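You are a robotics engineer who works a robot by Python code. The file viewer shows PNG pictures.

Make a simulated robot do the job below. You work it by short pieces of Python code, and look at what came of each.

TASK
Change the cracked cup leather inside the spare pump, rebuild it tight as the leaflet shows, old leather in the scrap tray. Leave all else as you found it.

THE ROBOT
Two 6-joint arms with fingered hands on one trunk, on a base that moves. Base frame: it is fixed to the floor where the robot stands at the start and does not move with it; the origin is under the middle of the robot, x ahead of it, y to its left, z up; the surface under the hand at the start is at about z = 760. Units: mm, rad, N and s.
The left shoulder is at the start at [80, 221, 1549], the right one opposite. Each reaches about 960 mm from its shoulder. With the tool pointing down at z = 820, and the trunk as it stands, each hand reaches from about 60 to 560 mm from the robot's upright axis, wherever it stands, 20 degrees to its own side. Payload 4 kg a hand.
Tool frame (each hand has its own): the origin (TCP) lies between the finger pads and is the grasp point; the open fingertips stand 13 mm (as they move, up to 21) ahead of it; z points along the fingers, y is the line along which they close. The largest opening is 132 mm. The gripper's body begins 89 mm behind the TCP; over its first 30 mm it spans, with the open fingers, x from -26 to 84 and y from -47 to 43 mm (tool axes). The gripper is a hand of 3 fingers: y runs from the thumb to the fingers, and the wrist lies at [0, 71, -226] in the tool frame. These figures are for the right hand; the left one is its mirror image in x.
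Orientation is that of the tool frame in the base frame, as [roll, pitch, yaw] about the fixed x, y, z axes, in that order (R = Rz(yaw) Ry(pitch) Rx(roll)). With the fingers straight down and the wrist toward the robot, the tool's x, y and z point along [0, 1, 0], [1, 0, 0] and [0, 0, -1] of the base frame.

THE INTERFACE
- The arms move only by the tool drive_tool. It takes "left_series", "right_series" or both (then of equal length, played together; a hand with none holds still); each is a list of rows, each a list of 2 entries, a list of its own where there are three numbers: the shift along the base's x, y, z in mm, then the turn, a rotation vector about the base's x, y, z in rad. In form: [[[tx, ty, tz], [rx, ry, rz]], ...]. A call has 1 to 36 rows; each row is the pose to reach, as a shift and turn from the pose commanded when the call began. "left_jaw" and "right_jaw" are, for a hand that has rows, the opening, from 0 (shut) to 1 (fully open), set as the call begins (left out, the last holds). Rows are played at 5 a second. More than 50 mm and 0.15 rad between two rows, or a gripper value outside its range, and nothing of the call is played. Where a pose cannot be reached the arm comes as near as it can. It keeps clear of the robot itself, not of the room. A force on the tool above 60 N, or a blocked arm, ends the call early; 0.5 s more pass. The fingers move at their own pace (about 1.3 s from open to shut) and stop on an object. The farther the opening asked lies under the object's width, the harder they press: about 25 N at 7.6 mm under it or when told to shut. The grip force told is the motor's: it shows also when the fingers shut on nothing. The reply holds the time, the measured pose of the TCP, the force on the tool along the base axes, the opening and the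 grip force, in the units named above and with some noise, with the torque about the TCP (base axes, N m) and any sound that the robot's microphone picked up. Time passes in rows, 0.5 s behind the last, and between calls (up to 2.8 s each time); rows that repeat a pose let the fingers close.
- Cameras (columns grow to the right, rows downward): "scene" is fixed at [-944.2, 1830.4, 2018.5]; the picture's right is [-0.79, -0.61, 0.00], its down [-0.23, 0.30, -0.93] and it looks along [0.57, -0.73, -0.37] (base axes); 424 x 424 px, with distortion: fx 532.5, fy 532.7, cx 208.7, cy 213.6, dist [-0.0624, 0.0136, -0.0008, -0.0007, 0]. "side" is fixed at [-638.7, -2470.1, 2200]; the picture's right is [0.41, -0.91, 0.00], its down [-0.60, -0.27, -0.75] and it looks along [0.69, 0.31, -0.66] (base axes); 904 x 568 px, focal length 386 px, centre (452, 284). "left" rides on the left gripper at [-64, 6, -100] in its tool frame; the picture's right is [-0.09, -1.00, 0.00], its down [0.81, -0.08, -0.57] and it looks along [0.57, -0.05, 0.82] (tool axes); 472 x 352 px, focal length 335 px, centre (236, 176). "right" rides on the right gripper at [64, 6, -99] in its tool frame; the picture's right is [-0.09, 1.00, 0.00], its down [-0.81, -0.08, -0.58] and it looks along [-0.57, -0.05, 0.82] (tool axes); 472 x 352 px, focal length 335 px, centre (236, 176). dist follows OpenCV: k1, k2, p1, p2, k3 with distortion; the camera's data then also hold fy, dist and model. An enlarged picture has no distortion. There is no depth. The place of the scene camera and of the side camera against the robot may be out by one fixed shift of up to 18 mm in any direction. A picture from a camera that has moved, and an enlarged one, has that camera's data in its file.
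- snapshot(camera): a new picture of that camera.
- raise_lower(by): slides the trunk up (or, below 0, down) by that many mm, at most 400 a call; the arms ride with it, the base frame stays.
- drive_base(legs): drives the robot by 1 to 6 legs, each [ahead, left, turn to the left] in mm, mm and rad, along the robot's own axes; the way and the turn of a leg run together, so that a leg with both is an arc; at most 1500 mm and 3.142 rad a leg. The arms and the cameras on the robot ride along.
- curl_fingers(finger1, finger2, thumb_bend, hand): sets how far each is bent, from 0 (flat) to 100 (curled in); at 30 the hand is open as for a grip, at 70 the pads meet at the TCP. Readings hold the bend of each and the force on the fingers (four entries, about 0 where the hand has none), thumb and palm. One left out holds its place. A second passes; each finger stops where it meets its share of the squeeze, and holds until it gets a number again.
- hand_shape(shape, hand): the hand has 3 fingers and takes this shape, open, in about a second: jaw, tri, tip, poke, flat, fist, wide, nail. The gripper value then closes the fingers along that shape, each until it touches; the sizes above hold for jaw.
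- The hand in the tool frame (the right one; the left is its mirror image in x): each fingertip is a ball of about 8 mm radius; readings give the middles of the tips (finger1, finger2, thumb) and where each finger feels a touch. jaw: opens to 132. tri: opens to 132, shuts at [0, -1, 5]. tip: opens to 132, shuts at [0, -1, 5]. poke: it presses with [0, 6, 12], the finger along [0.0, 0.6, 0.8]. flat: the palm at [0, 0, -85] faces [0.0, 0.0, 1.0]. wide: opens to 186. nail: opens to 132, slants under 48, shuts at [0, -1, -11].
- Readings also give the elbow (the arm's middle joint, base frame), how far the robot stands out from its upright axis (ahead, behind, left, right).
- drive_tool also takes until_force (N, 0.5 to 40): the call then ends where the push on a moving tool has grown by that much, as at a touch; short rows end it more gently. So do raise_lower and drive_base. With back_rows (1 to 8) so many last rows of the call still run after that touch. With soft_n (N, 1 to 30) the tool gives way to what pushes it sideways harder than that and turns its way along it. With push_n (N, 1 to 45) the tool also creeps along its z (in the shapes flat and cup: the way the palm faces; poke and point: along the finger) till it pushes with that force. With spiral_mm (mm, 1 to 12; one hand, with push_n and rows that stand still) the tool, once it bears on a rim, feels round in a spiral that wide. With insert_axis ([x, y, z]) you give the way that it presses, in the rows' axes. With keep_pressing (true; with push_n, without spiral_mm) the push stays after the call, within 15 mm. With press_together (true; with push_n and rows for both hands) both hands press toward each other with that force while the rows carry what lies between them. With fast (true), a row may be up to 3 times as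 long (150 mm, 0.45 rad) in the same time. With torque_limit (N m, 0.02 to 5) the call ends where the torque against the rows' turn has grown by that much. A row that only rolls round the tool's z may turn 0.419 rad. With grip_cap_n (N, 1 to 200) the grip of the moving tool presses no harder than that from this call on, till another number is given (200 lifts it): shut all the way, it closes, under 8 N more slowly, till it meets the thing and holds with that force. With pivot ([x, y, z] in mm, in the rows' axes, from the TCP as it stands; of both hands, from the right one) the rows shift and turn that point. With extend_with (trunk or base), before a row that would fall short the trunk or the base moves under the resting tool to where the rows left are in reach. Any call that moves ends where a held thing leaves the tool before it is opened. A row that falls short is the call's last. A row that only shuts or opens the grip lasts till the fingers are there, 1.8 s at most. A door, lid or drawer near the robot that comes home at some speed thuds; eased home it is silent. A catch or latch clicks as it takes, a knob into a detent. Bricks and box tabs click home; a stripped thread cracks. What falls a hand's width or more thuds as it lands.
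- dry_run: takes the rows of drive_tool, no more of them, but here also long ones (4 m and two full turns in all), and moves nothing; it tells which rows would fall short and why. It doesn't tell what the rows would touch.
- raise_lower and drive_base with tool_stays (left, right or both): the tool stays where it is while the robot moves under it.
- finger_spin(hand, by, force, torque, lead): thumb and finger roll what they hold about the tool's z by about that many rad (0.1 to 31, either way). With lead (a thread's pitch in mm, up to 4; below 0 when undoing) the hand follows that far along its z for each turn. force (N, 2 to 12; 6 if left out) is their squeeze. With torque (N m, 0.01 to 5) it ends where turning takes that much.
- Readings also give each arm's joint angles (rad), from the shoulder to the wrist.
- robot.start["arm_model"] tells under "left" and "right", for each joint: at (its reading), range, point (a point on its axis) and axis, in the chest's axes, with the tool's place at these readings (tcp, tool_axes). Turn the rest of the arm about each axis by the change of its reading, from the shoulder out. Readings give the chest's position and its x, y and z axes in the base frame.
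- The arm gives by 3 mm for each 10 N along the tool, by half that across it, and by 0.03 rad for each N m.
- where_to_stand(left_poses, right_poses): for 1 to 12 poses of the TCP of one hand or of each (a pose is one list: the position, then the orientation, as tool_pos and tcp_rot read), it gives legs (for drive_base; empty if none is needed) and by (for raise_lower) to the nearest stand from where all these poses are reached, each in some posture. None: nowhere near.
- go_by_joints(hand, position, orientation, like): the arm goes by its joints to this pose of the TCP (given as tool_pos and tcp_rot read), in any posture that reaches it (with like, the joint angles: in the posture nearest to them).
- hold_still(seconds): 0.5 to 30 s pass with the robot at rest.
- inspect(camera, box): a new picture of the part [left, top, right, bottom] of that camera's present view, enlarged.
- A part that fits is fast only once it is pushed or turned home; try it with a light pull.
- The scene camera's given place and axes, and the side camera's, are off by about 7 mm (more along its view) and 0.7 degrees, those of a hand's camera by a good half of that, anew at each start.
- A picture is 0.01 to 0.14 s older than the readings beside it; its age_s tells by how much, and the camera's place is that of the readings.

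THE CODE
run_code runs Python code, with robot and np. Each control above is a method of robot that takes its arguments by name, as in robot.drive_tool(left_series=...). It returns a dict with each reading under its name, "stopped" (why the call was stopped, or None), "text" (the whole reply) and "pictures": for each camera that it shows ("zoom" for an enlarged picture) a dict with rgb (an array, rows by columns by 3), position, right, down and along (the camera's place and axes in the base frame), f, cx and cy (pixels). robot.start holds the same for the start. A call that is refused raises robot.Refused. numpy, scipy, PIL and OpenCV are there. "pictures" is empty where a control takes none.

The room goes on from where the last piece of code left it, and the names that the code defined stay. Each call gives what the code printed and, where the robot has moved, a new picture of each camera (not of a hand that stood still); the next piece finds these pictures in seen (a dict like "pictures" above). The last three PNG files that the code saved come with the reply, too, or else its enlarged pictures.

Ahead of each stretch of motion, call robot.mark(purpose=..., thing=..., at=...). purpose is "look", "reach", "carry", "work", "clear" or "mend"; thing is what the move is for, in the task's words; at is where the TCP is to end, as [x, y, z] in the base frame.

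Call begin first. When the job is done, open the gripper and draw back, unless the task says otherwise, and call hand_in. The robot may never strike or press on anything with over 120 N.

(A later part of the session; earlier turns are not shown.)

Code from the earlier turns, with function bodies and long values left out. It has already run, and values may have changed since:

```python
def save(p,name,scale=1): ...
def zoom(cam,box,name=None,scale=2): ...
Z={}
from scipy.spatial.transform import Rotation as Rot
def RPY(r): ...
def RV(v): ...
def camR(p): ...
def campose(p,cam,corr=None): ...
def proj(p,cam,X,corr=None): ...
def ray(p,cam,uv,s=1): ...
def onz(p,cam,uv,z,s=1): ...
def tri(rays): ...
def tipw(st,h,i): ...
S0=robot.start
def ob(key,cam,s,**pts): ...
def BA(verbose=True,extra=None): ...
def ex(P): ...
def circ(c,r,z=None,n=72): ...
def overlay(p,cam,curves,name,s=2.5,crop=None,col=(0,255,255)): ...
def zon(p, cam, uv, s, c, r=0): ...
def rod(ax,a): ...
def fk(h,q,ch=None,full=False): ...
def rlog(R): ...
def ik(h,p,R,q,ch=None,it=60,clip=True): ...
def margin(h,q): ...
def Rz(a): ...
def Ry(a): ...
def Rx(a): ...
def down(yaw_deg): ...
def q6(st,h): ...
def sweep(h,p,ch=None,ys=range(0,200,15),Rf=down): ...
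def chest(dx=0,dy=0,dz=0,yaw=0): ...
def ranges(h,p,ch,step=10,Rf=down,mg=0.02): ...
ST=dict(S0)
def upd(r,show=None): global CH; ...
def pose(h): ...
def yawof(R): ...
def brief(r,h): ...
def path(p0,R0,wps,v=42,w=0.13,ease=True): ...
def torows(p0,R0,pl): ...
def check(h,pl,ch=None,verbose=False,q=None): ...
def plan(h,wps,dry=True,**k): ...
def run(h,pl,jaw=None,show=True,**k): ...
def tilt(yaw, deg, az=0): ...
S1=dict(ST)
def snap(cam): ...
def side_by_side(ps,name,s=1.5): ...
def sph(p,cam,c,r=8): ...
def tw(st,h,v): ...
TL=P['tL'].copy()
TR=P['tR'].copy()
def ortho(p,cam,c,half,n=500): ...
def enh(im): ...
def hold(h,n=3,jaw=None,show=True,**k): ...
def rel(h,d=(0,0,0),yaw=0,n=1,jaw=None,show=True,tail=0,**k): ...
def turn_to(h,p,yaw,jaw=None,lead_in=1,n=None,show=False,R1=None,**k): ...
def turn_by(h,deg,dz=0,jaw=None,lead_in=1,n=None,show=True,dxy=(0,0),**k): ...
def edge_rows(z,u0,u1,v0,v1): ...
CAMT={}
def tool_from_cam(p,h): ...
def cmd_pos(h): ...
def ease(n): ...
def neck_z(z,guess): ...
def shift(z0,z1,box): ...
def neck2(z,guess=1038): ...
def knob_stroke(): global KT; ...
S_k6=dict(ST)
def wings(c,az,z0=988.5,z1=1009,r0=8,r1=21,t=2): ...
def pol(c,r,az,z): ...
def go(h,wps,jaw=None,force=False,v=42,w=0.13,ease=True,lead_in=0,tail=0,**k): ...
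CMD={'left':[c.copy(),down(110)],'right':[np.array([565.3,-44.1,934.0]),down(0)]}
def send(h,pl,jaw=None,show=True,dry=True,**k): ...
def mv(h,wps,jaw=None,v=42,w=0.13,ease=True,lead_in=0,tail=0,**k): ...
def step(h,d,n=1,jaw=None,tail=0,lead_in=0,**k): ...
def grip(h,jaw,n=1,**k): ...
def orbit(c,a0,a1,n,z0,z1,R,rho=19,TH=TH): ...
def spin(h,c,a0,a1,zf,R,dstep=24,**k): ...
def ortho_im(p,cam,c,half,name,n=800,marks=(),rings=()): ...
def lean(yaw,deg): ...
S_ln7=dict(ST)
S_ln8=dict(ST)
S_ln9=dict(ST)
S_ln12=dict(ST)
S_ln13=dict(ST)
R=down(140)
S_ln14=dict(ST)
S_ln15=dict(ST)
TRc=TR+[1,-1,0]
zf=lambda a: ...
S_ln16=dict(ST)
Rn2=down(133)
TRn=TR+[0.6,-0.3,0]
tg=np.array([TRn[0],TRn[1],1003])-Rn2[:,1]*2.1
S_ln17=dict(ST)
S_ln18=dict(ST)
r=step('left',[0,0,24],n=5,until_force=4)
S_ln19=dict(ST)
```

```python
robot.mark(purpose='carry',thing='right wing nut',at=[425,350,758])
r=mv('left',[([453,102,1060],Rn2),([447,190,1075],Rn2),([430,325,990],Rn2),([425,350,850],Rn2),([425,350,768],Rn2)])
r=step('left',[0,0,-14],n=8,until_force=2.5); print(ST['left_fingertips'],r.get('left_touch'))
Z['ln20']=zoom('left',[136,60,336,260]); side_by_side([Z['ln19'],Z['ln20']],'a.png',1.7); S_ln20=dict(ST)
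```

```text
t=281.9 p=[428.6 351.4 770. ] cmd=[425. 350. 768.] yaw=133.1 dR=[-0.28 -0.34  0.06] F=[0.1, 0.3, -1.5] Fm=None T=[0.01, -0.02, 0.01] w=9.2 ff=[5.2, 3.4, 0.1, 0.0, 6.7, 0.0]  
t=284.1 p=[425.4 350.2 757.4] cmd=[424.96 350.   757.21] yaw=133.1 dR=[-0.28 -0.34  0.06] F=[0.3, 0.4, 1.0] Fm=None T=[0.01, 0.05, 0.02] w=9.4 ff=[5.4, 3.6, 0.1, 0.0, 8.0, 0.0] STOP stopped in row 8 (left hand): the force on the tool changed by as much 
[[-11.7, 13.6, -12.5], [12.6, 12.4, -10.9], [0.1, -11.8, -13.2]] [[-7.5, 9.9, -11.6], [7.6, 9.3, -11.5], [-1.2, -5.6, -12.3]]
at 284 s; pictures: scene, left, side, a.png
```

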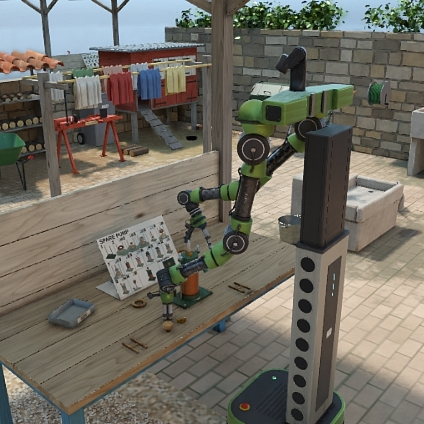

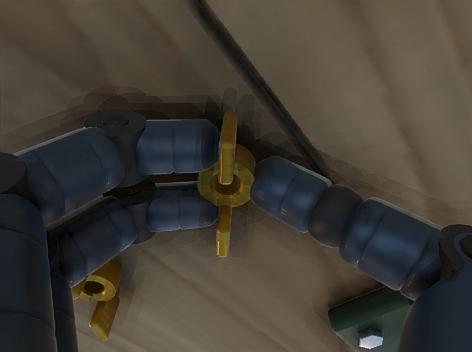

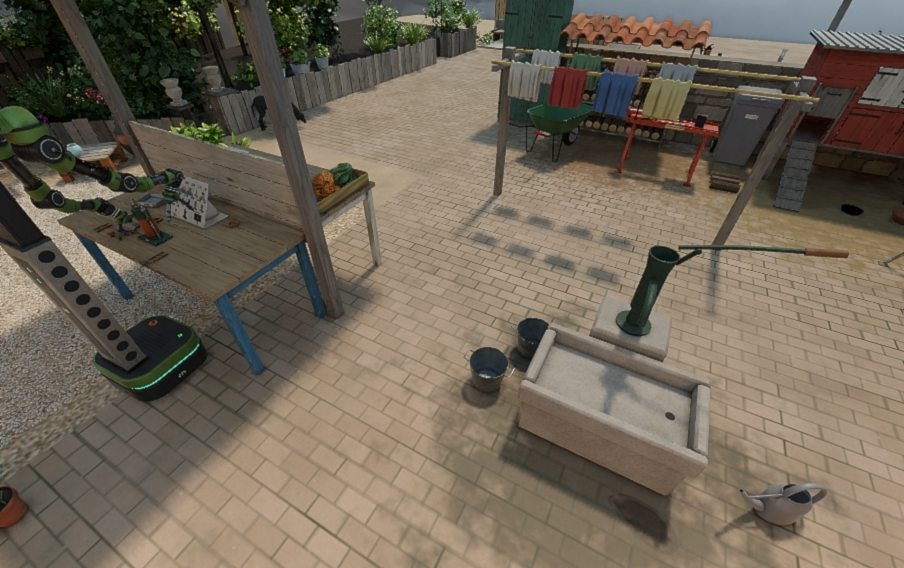

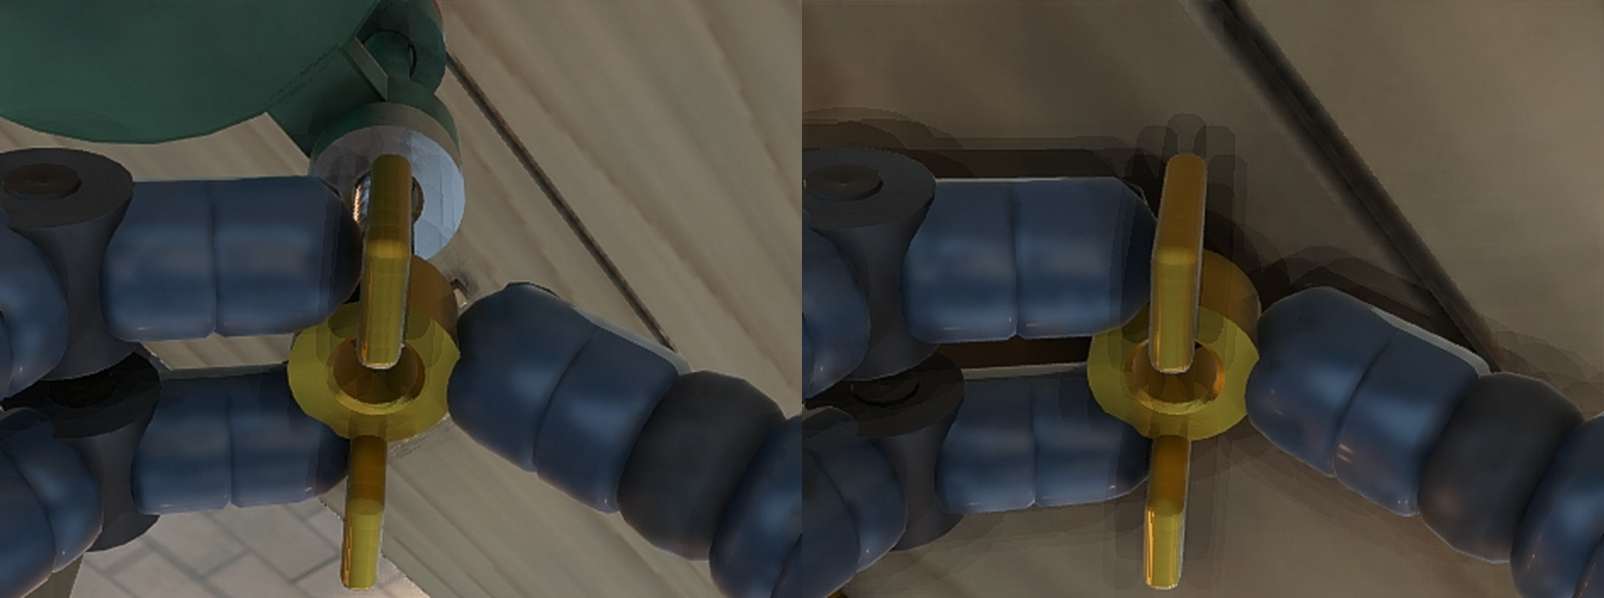

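```python
NUT_R_SET=(CMD['left'][0].copy(),Rn2)
robot.mark(purpose='clear',thing='right wing nut',at=[425,350,800])
r=grip('left',31); Z['ln21']=zoom('left',[136,60,336,260]); S_ln21=dict(ST)
Rw=down(133); tg=np.array([TL[0],TL[1],976.4])-Rw[:,1]*1.7
robot.mark(purpose='reach',thing='left washer',at=tg.tolist())
r=mv('left',[([425,350,830],Rw),([432,320,985],Rw),(tg+[-2,8,48],Rw),(tg+[0,0,28],Rw),(tg+[0,0,10],Rw)],v=38)
Z['ln22']=zoom('left',[136,60,336,260]); S_ln22=dict(ST); print(ST['left_fingertips'])
overlay(Z['ln22'],'left',[circ(TL,3,1006),circ(TL,11,986)]+[tipw(ST,'left',i) for i in range(3)],'a.png',2.5); save(Z['ln21'],'b.png',1.5)
```

```text
t=285.7 p=[425.8 350.9 759.1] cmd=[424.96 350.   757.21] yaw=133.1 dR=[-0.36 -0.42  0.06] F=[0.0, 0.0, 2.8] Fm=[-0.05, 0.12, 1.11] T=[-0.05, -0.04, 0.0] w=34.4 ff=[0.1, 0.0, 0.0, 0.0, 2.6, 0.0]  
t=288.6 p=[458.2 217.1 986.6] cmd=[459.68 217.69 986.4 ] yaw=133.1 dR=[-0.2  -0.26  0.12] F=[-0.6, 0.3, 0.3] Fm=None T=[-0.02, -0.01, 0.01] w=31.0 ff=[0.0, 0.0, 0.1, 0.0, 0.0, 0.0]  
[[-12.9, 23.2, -11.7], [12.9, 23.3, -11.2], [0.2, -24.7, -12.0]]
at 289 s; pictures: scene, left, side, a.png, b.png
```

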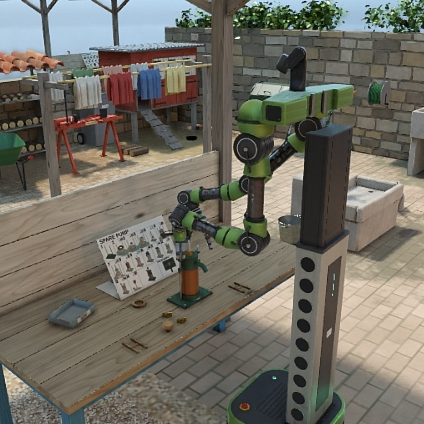

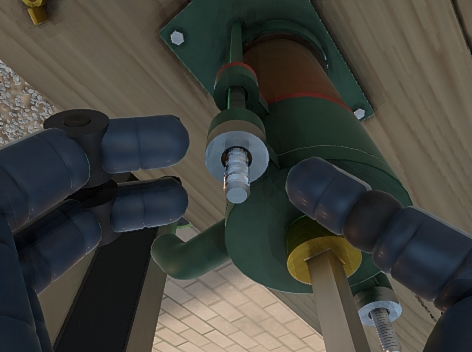

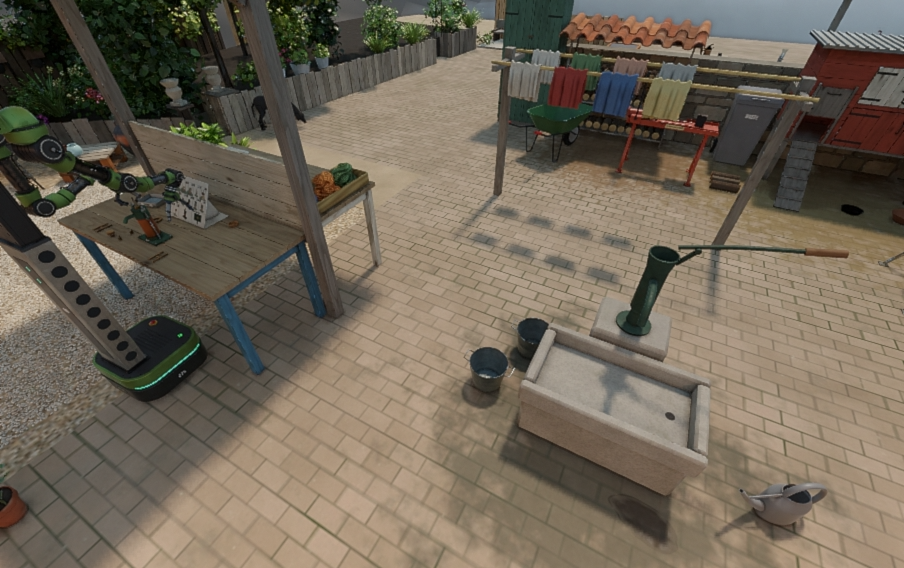

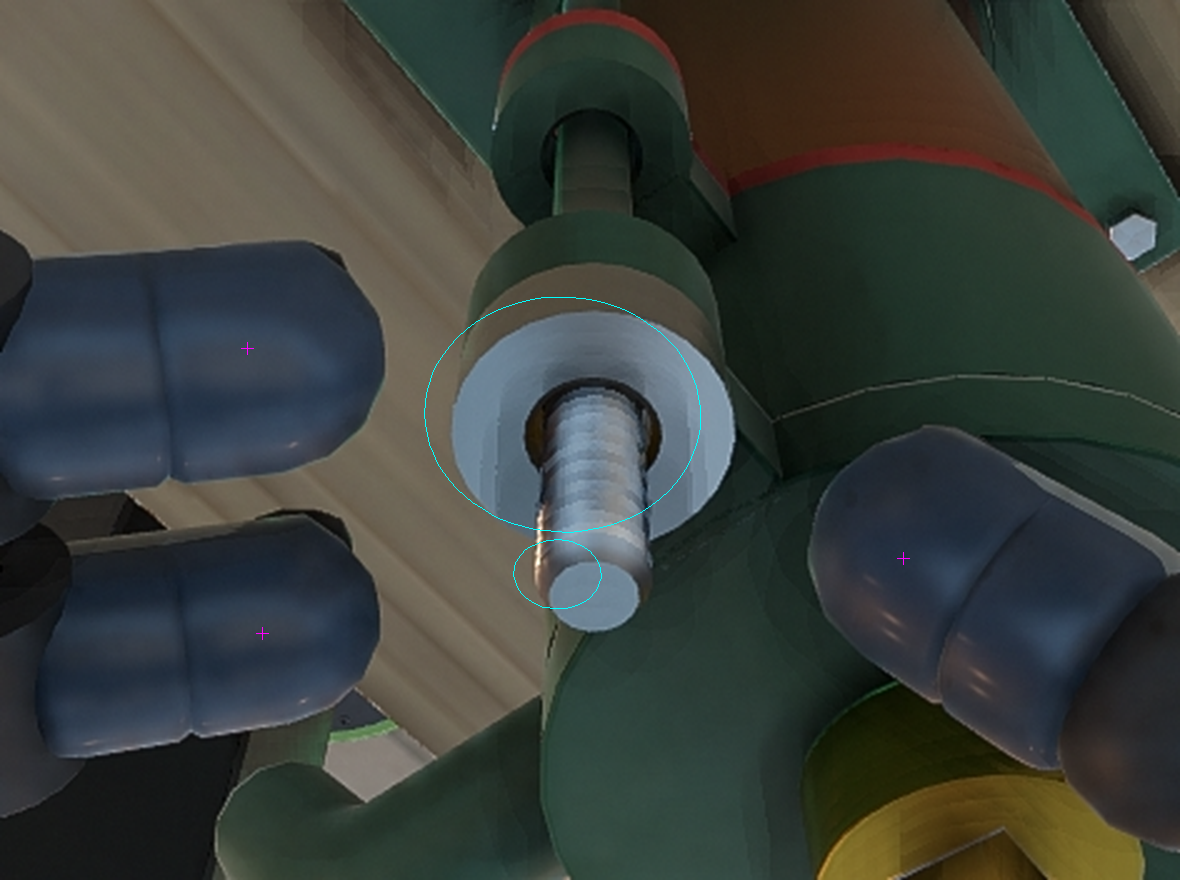

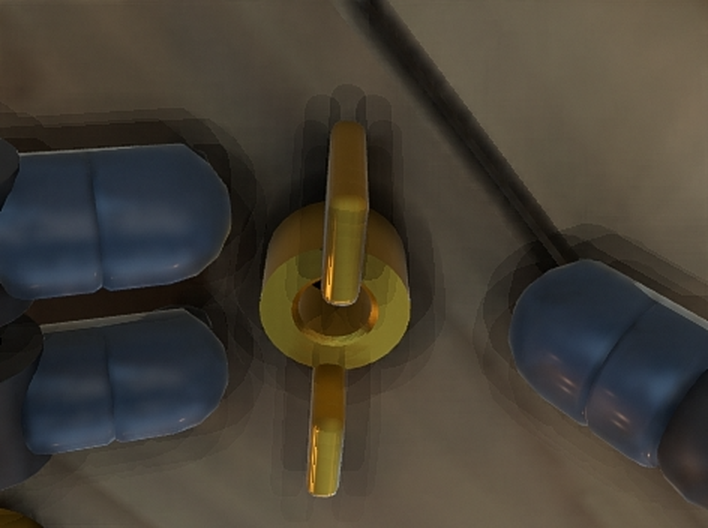

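```python
pairs=[('l0',S0),('l1',S1),('lk6',S_k6),('ln7',S_ln7),('ln8',S_ln8),('ln9',S_ln9),('ln12',S_ln12),('ln13',S_ln13),('ln14',S_ln14),('ln15',S_ln15),('ln16',S_ln16),('ln17',S_ln17),('ln18',S_ln18),('ln19',S_ln19),('ln20',S_ln20),('ln21',S_ln21),('ln22',S_ln22)]
ps=[];Rs=[]
for k,s in pairs:
    Rt=RPY(s['left_tcp_rot']); ps.append(Rt.T@(Z[k]['position']-np.array(s['left_tool_pos']))); Rs.append(Rt.T@camR(Z[k]))
ps=np.array(ps); Rm=Rot.from_matrix(np.array(Rs)).mean().as_matrix(); print(ps.mean(0),ps.std(0),np.degrees(np.std([rlog(R_@Rm.T) for R_ in Rs],0)))
CAMT['left']=(ps.mean(0),Rm)
def intool(p,h):
    o,R_=CAMT[h]; q=dict(p); q.update(position=o,right=R_[:,0],down=R_[:,1],along=R_[:,2]); return q
def inworld(p,h,pz):
    o,R_=CAMT[h]; o=pz[0]+pz[1]@o; R_=pz[1]@R_; q=dict(p); q.update(position=o,right=R_[:,0],down=R_[:,1],along=R_[:,2]); return q
def stpose(s,h): return np.array(s[h+'_tool_pos']),RPY(s[h+'_tcp_rot'])
print('hub in tool',onz(intool(Z['ln19'],'left'),'left',(376,372),-12,1.7), onz(intool(Z['ln9'],'left'),'left',(385,289),2.4,1.7),S_ln9['left_fingertips'])
for k,s,uv,sc in [('ln22',S_ln22,(594,596),2.5),('ln7',S_ln7,(594,381),2.5),('ln8',S_ln8,(382,310),1.7),('ln17',S_ln17,(576,465),2.5),('ln18',S_ln18,(380,397),1.7),('ln16',S_ln16,(474,440),2),('ln15',S_ln15,(1093,299),2.5),('ln14',S_ln14,(1035,248),2.5)]:
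    print(k,onz(inworld(Z[k],'left',stpose(s,'left')),'left',uv,1006,sc),onz(Z[k],'left',uv,1006,sc))
print(TL,TR)
```

```text
[-64.7    5.41 -98.89] [0.61 0.88 0.81] [0.05 0.06 0.06]
hub in tool [  1.37   2.29 -12.  ] [-0.26  1.77  2.4 ] [[-12.2, 12.6, 5.4], [12.1, 10.3, 4.9], [0.1, -14.3, 3.9]]
ln22 [ 458.72  216.85 1006.  ] [ 459.18  215.88 1006.  ]
ln7 [ 458.73  217.95 1006.  ] [ 459.08  217.48 1006.  ]
ln8 [ 459.3   217.43 1006.  ] [ 458.34  216.61 1006.  ]
ln17 [ 450.76  102.59 1006.  ] [ 451.59  102.88 1006.  ]
ln18 [ 452.14  102.79 1006.  ] [ 452.35  102.62 1006.  ]
ln16 [ 452.94  100.42 1006.  ] [ 452.01  101.51 1006.  ]
ln15 [ 454.18  101.83 1006.  ] [ 453.91  102.16 1006.  ]
ln14 [ 452.36  103.83 1006.  ] [ 454.96  102.41 1006.  ]
[ 458.53  218.94 1005.92] [ 450.92  103.05 1005.84]
at 289 s; pictures: none, as the robot has not moved
```

```python
TL=np.array([458.9,217.8,1006.]); TR=np.array([451.9,102.2,1006.]); PC=(TL+TR)/2
tg=np.array([TL[0],TL[1],976.2])-Rw[:,1]*1.7
r=mv('left',[(tg,Rw)],v=6,until_force=3)
r=grip('left',0,grip_cap_n=7); print(ST['left_fingertips'],r.get('left_touch'))
Z['ln23']=zoom('left',[136,60,336,260]); S_ln23=dict(ST); WASH_L_AT=(CMD['left'][0].copy(),Rw)
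robot.mark(purpose='carry',thing='left washer',at=(CMD['left'][0]+[0,0,34]).tolist())
r=step('left',[0,0,34],n=6,until_force=4); print(ST['left_fingertips'],r.get('left_touch'))
Z['ln24']=zoom('left',[136,60,336,260]); S_ln24=dict(ST)
side_by_side([Z['ln23'],Z['ln24']],'a.png',1.7); Z['n24']=zoom('side',[122,186,158,214],'b.png',1.3)
```

```text
t=290.1 p=[460.3 216.9 978.9] cmd=[459.88 216.81 978.  ] yaw=133.0 dR=[-0.2  -0.34  0.01] F=[0.3, -0.1, 1.3] Fm=None T=[-0.02, 0.0, -0.02] w=31.3 ff=[0.1, 0.1, 0.0, 0.1, 0.6, 0.0] STOP stopped in row 4 (left hand): the force on the tool changed by as much 
t=291.6 p=[460.3 217.  978.9] cmd=[459.88 216.81 978.  ] yaw=133.0 dR=[-0.2  -0.34  0.01] F=[-0.5, -0.6, -0.5] Fm=[0.18, 0.23, 0.58] T=[0.0, 0.0, 0.01] w=14.5 ff=[2.9, 3.4, 0.0, 0.0, 6.1, 0.0]  
[[-12.2, 14.7, -11.0], [12.3, 15.4, -11.4], [0.1, -14.7, -12.0]] [[-8.1, 10.3, -7.9], [7.6, 10.2, -6.0], [1.7, -8.9, -10.4]]
t=293.5 p=[ 461.4  216.4 1011.9] cmd=[ 459.88  216.81 1012.  ] yaw=133.1 dR=[-0.15 -0.22  0.06] F=[-0.1, -0.4, 0.0] Fm=None T=[-0.02, 0.0, -0.02] w=13.7 ff=[2.9, 3.3, 0.0, 0.0, 5.4, 0.1]  
[[-12.2, 14.7, -11.0], [12.3, 15.4, -11.4], [0.1, -14.7, -12.0]] [[-7.4, 9.4, -5.0], [6.7, 10.1, -4.9], [1.2, -8.3, -10.8]]
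at 293 s; pictures: scene, left, side, a.png, b.png
```

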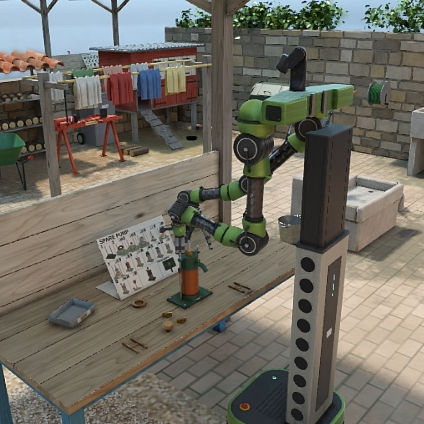

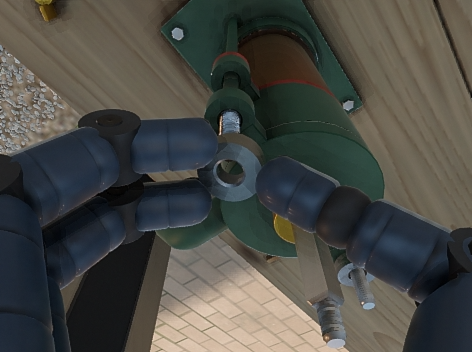

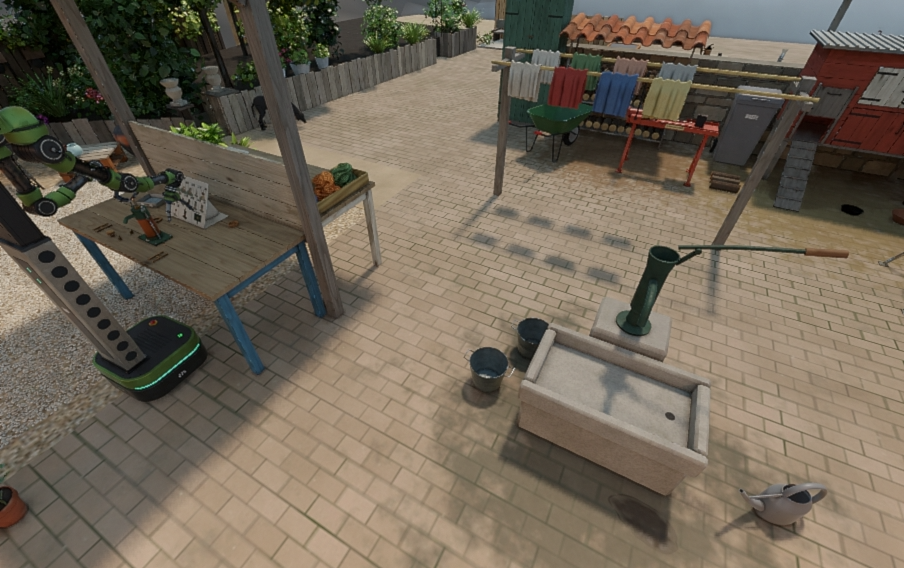

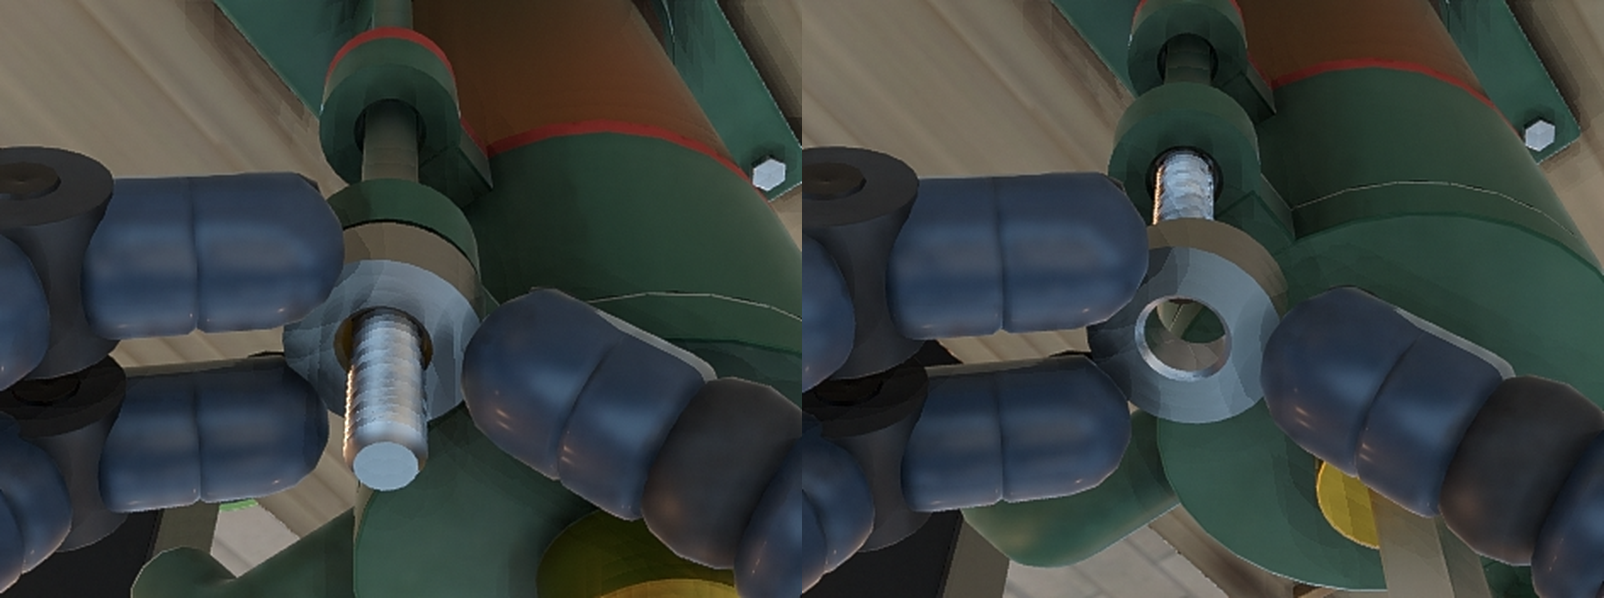

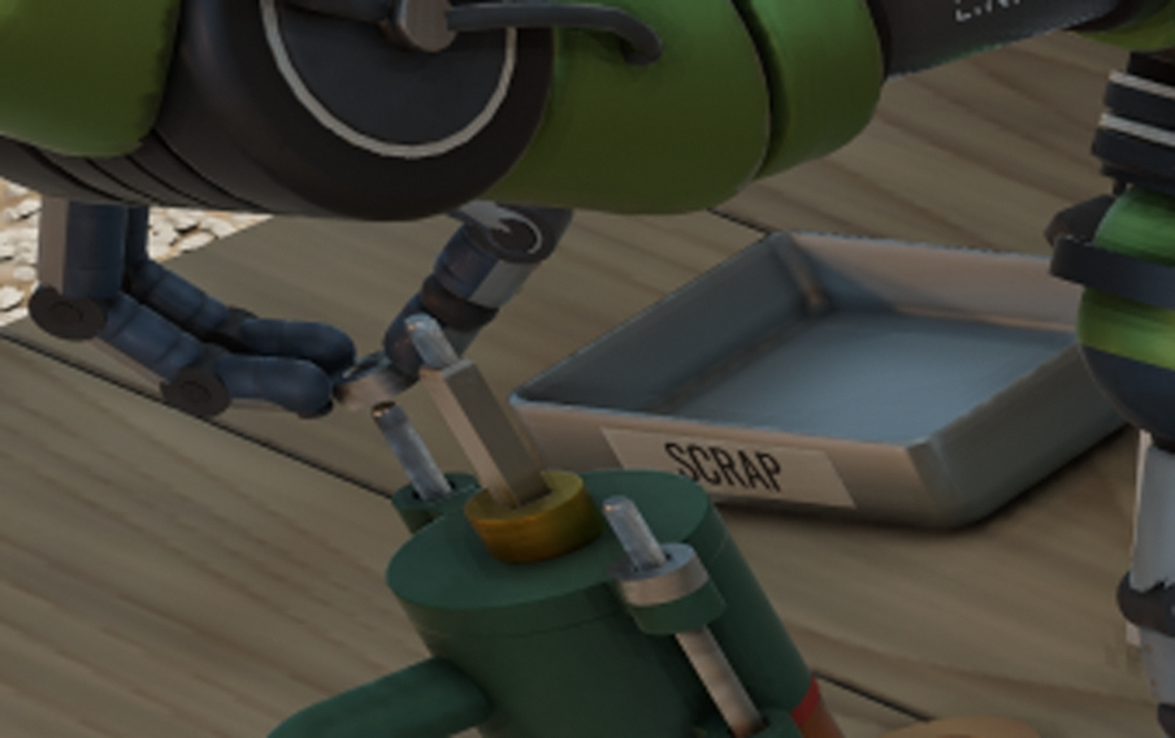

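```python
robot.mark(purpose='carry',thing='left washer',at=[436,436,759])
r=mv('left',[([455,270,1010],Rw),([440,400,900],Rw),([436,436,810],Rw),([436,436,769],Rw)],v=36)
Z['ln25']=zoom('left',[136,60,336,260]); print(ST['left_fingertips'],r.get('left_touch'))
r=step('left',[0,0,-14],n=9,until_force=2.5); print(ST['left_fingertips'],r.get('left_touch'))
Z['ln26']=zoom('left',[136,60,336,260]); side_by_side([Z['ln25'],Z['ln26']],'a.png',1.7); S_ln26=dict(ST)
```

```text
t=296.5 p=[435.7 435.9 769.3] cmd=[436. 436. 769.] yaw=133.0 dR=[-0.24 -0.3   0.01] F=[0.7, 0.4, 0.6] Fm=None T=[0.03, 0.03, -0.05] w=13.9 ff=[2.2, 3.1, 0.0, 0.1, 4.8, 0.1]  
[[-12.5, 13.8, -10.8], [12.3, 15.4, -11.4], [-0.1, -14.7, -12.0]] [[-7.5, 9.5, -3.5], [6.6, 9.9, -4.0], [-0.3, -9.2, -11.0]]
t=298.4 p=[436.3 436.6 760.5] cmd=[436.   435.96 761.73] yaw=133.0 dR=[-0.24 -0.3   0.01] F=[-0.4, 0.1, 0.0] Fm=None T=[0.02, -0.03, -0.03] w=14.6 ff=[2.5, 3.2, 0.0, 0.0, 5.1, 0.0] STOP stopped in row 7 (left hand): the force on the tool changed by as much 
[[-12.5, 13.8, -10.8], [12.0, 15.4, -12.0], [-0.2, -15.8, -12.4]] [[-6.7, 9.2, -4.8], [7.0, 9.0, -4.4], [0.2, -10.8, -9.8]]
at 298 s; pictures: scene, left, side, a.png
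```

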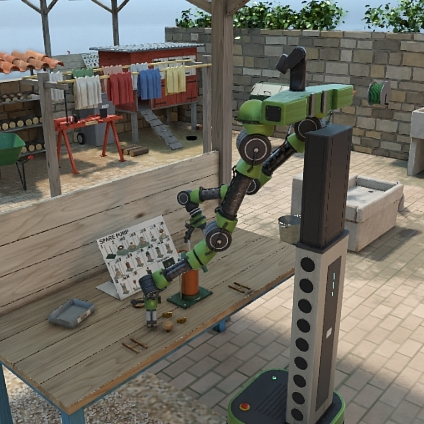

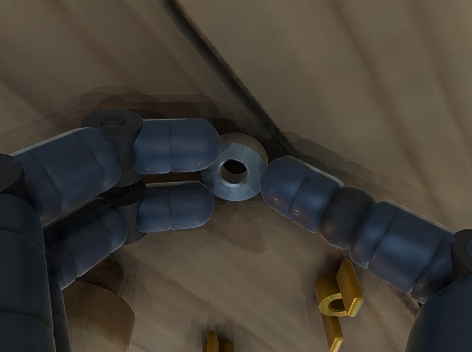

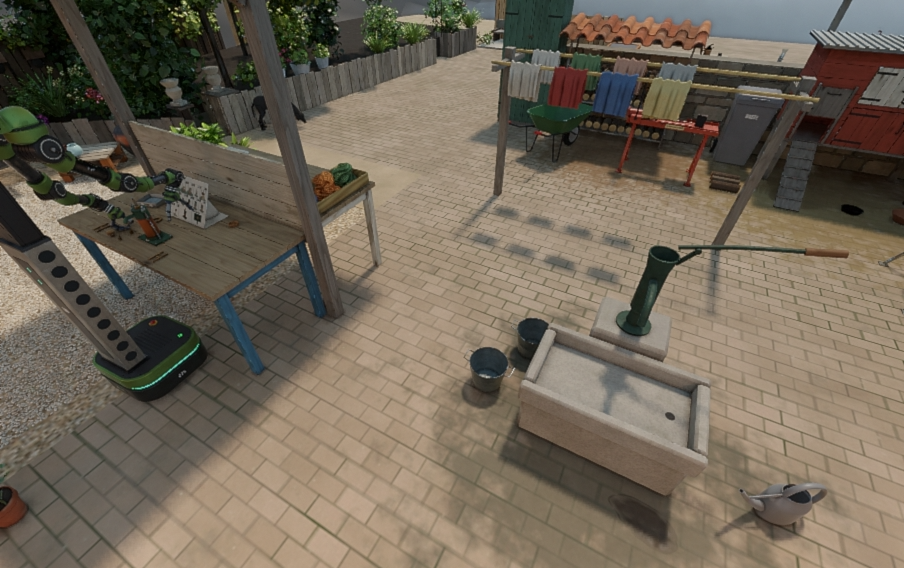

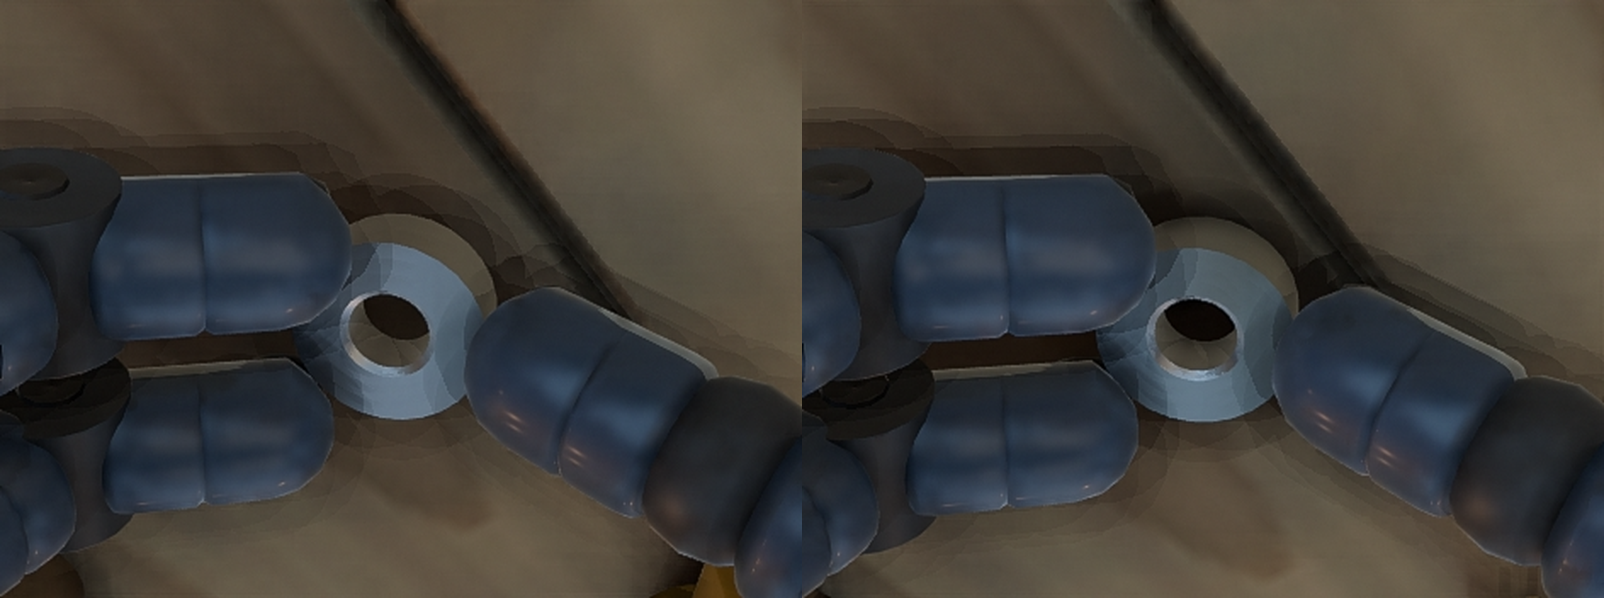

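```python
WASH_L_SET=(CMD['left'][0].copy(),Rw)
robot.mark(purpose='clear',thing='left washer',at=[436,436,800])
r=grip('left',29); Z['ln27']=zoom('left',[136,60,336,260]); S_ln27=dict(ST)
tg=np.array([TR[0],TR[1],975.0])-Rw[:,1]*1.7
robot.mark(purpose='reach',thing='right washer',at=tg.tolist())
r=mv('left',[([436,432,840],Rw),([438,330,1030],Rw),([446,190,1078],Rw),(tg+[0,2,82],Rw),(tg+[0,0,35],Rw),(tg+[0,0,10],Rw)],v=40)
r=step('left',[0,0,-11],n=7,until_force=2.5); print(ST['left_fingertips'],r.get('left_touch'))
Z['ln28']=zoom('left',[136,60,336,260]); S_ln28=dict(ST)
overlay(inworld(Z['ln28'],'left',pose('left')),'left',[circ(TR,3,1006),circ(TR,11,986)]+[tipw(ST,'left',i) for i in range(3)],'a.png',2.5); save(Z['ln27'],'b.png',1.5)
```

```text
t=299.6 p=[434.6 436.3 760.9] cmd=[436.   435.96 761.73] yaw=133.0 dR=[-0.24 -0.3   0.01] F=[-0.1, 0.2, -0.1] Fm=[0.26, -0.04, 0.23] T=[0.0, 0.04, 0.0] w=28.4 ff=[0.0, 0.0, 0.0, 0.0, 0.1, 0.0]  
t=303.8 p=[452.5 100.2 984.9] cmd=[453.06 100.96 985.  ] yaw=133.1 dR=[-0.04 -0.35  0.12] F=[-0.3, -0.3, 0.5] Fm=None T=[0.01, 0.0, 0.02] w=28.5 ff=[0.1, 0.0, 0.1, 0.1, 0.0, 0.0]  
t=306.0 p=[454.4  99.8 977. ] cmd=[453.08 100.96 975.62] yaw=133.1 dR=[-0.04 -0.35  0.12] F=[-0.6, 0.0, 1.7] Fm=None T=[0.04, -0.01, 0.03] w=28.5 ff=[1.4, 0.0, 0.0, 0.0, 0.0, 0.1] STOP stopped in row 7 (left hand): the force on the tool changed by as much 
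[[-11.8, 23.1, -11.0], [12.2, 22.0, -11.1], [0.6, -23.8, -11.6]] [[-10.5, 18.1, -2.8], None, None]
at 306 s; pictures: scene, left, side, a.png, b.png
```

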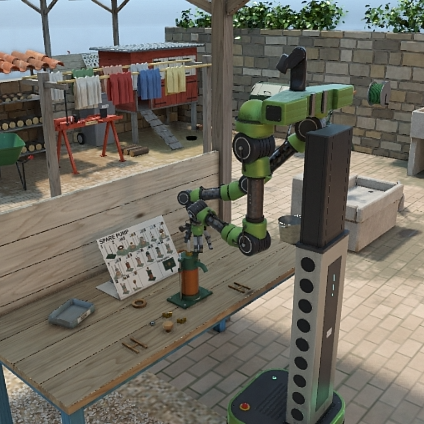

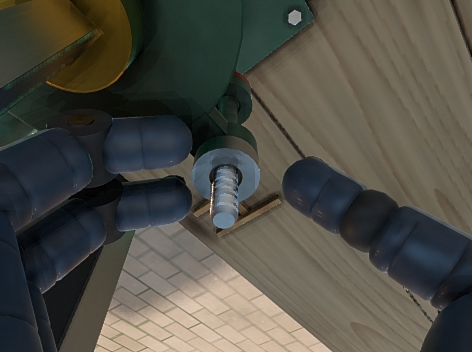

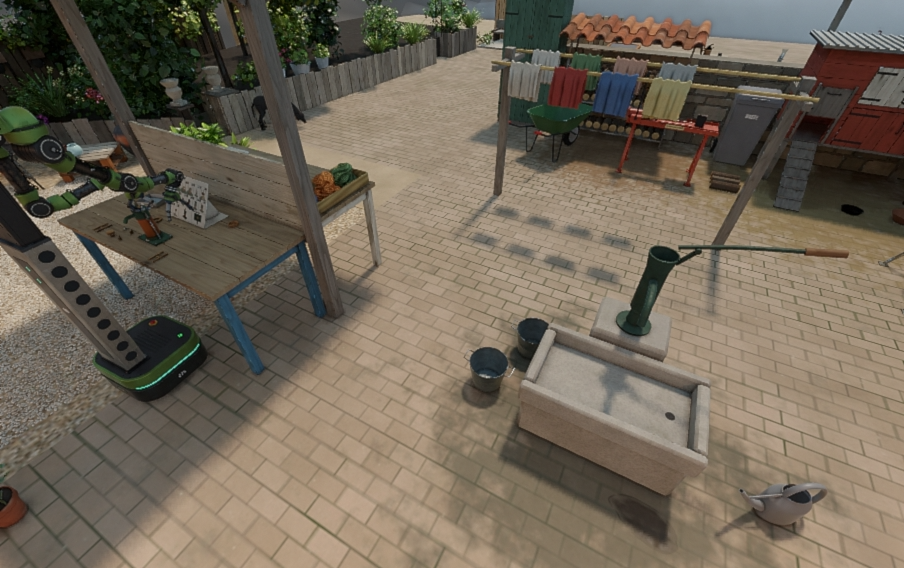

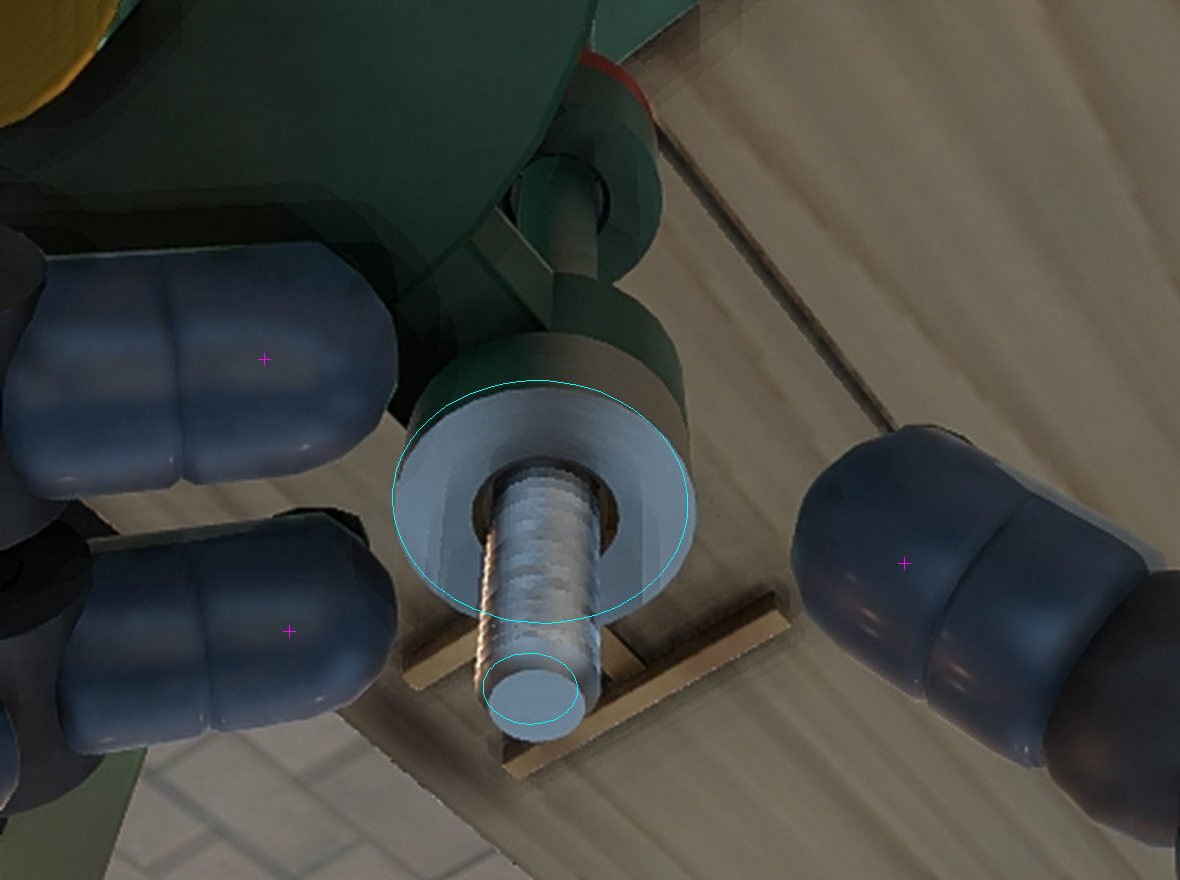

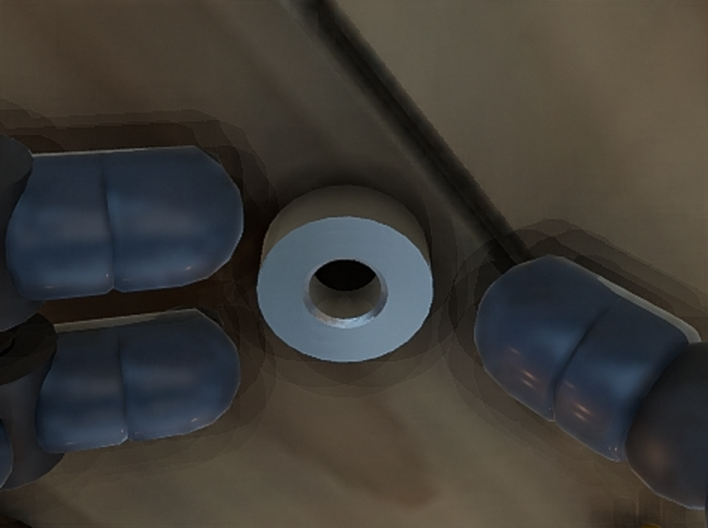

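```python
r=step('left',Rw[:,1]*1.2,n=1,jaw=0,tail=2,grip_cap_n=7); print(ST['left_fingertips'],r.get('left_touch'))
Z['ln29']=zoom('left',[136,60,336,260]); S_ln29=dict(ST); WASH_R_AT=(CMD['left'][0].copy(),Rw)
robot.mark(purpose='carry',thing='right washer',at=(CMD['left'][0]+[0,0,36]).tolist())
r=step('left',[0,0,36],n=6,until_force=4); print(ST['left_fingertips'],r.get('left_touch'))
Z['ln30']=zoom('left',[136,60,336,260]); S_ln30=dict(ST)
side_by_side([Z['ln29'],Z['ln30']],'a.png',1.7); Z['n30']=zoom('side',[122,186,158,214],'b.png',1.3)
```

```text
t=307.6 p=[452.9 101.5 976.1] cmd=[452.26 101.84 975.62] yaw=133.1 dR=[-0.04 -0.35  0.12] F=[0.4, 0.4, 1.4] Fm=[-0.19, 0.28, 1.41] T=[0.04, 0.0, -0.01] w=14.5 ff=[5.0, 2.6, 0.0, 0.0, 5.8, 0.1]  
[[-11.7, 16.0, -11.3], [12.5, 13.6, -11.0], [-0.1, -14.8, -12.3]] [[-9.2, 10.9, -7.9], [5.7, 11.4, -11.0], [0.3, -8.5, -11.7]]
t=309.5 p=[ 452.4  100.8 1011.1] cmd=[ 452.26  101.84 1011.62] yaw=133.1 dR=[-0.24 -0.3   0.06] F=[-0.3, 0.8, 0.5] Fm=None T=[0.02, 0.03, 0.02] w=12.9 ff=[4.1, 2.3, 0.0, 0.1, 4.9, 0.1]  
[[-12.2, 14.8, -10.8], [12.5, 13.6, -11.0], [-0.9, -15.8, -11.4]] [[-7.4, 9.3, -7.1], [5.8, 10.3, -8.6], [-0.2, -9.0, -11.2]]
at 310 s; pictures: scene, left, side, a.png, b.png
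```

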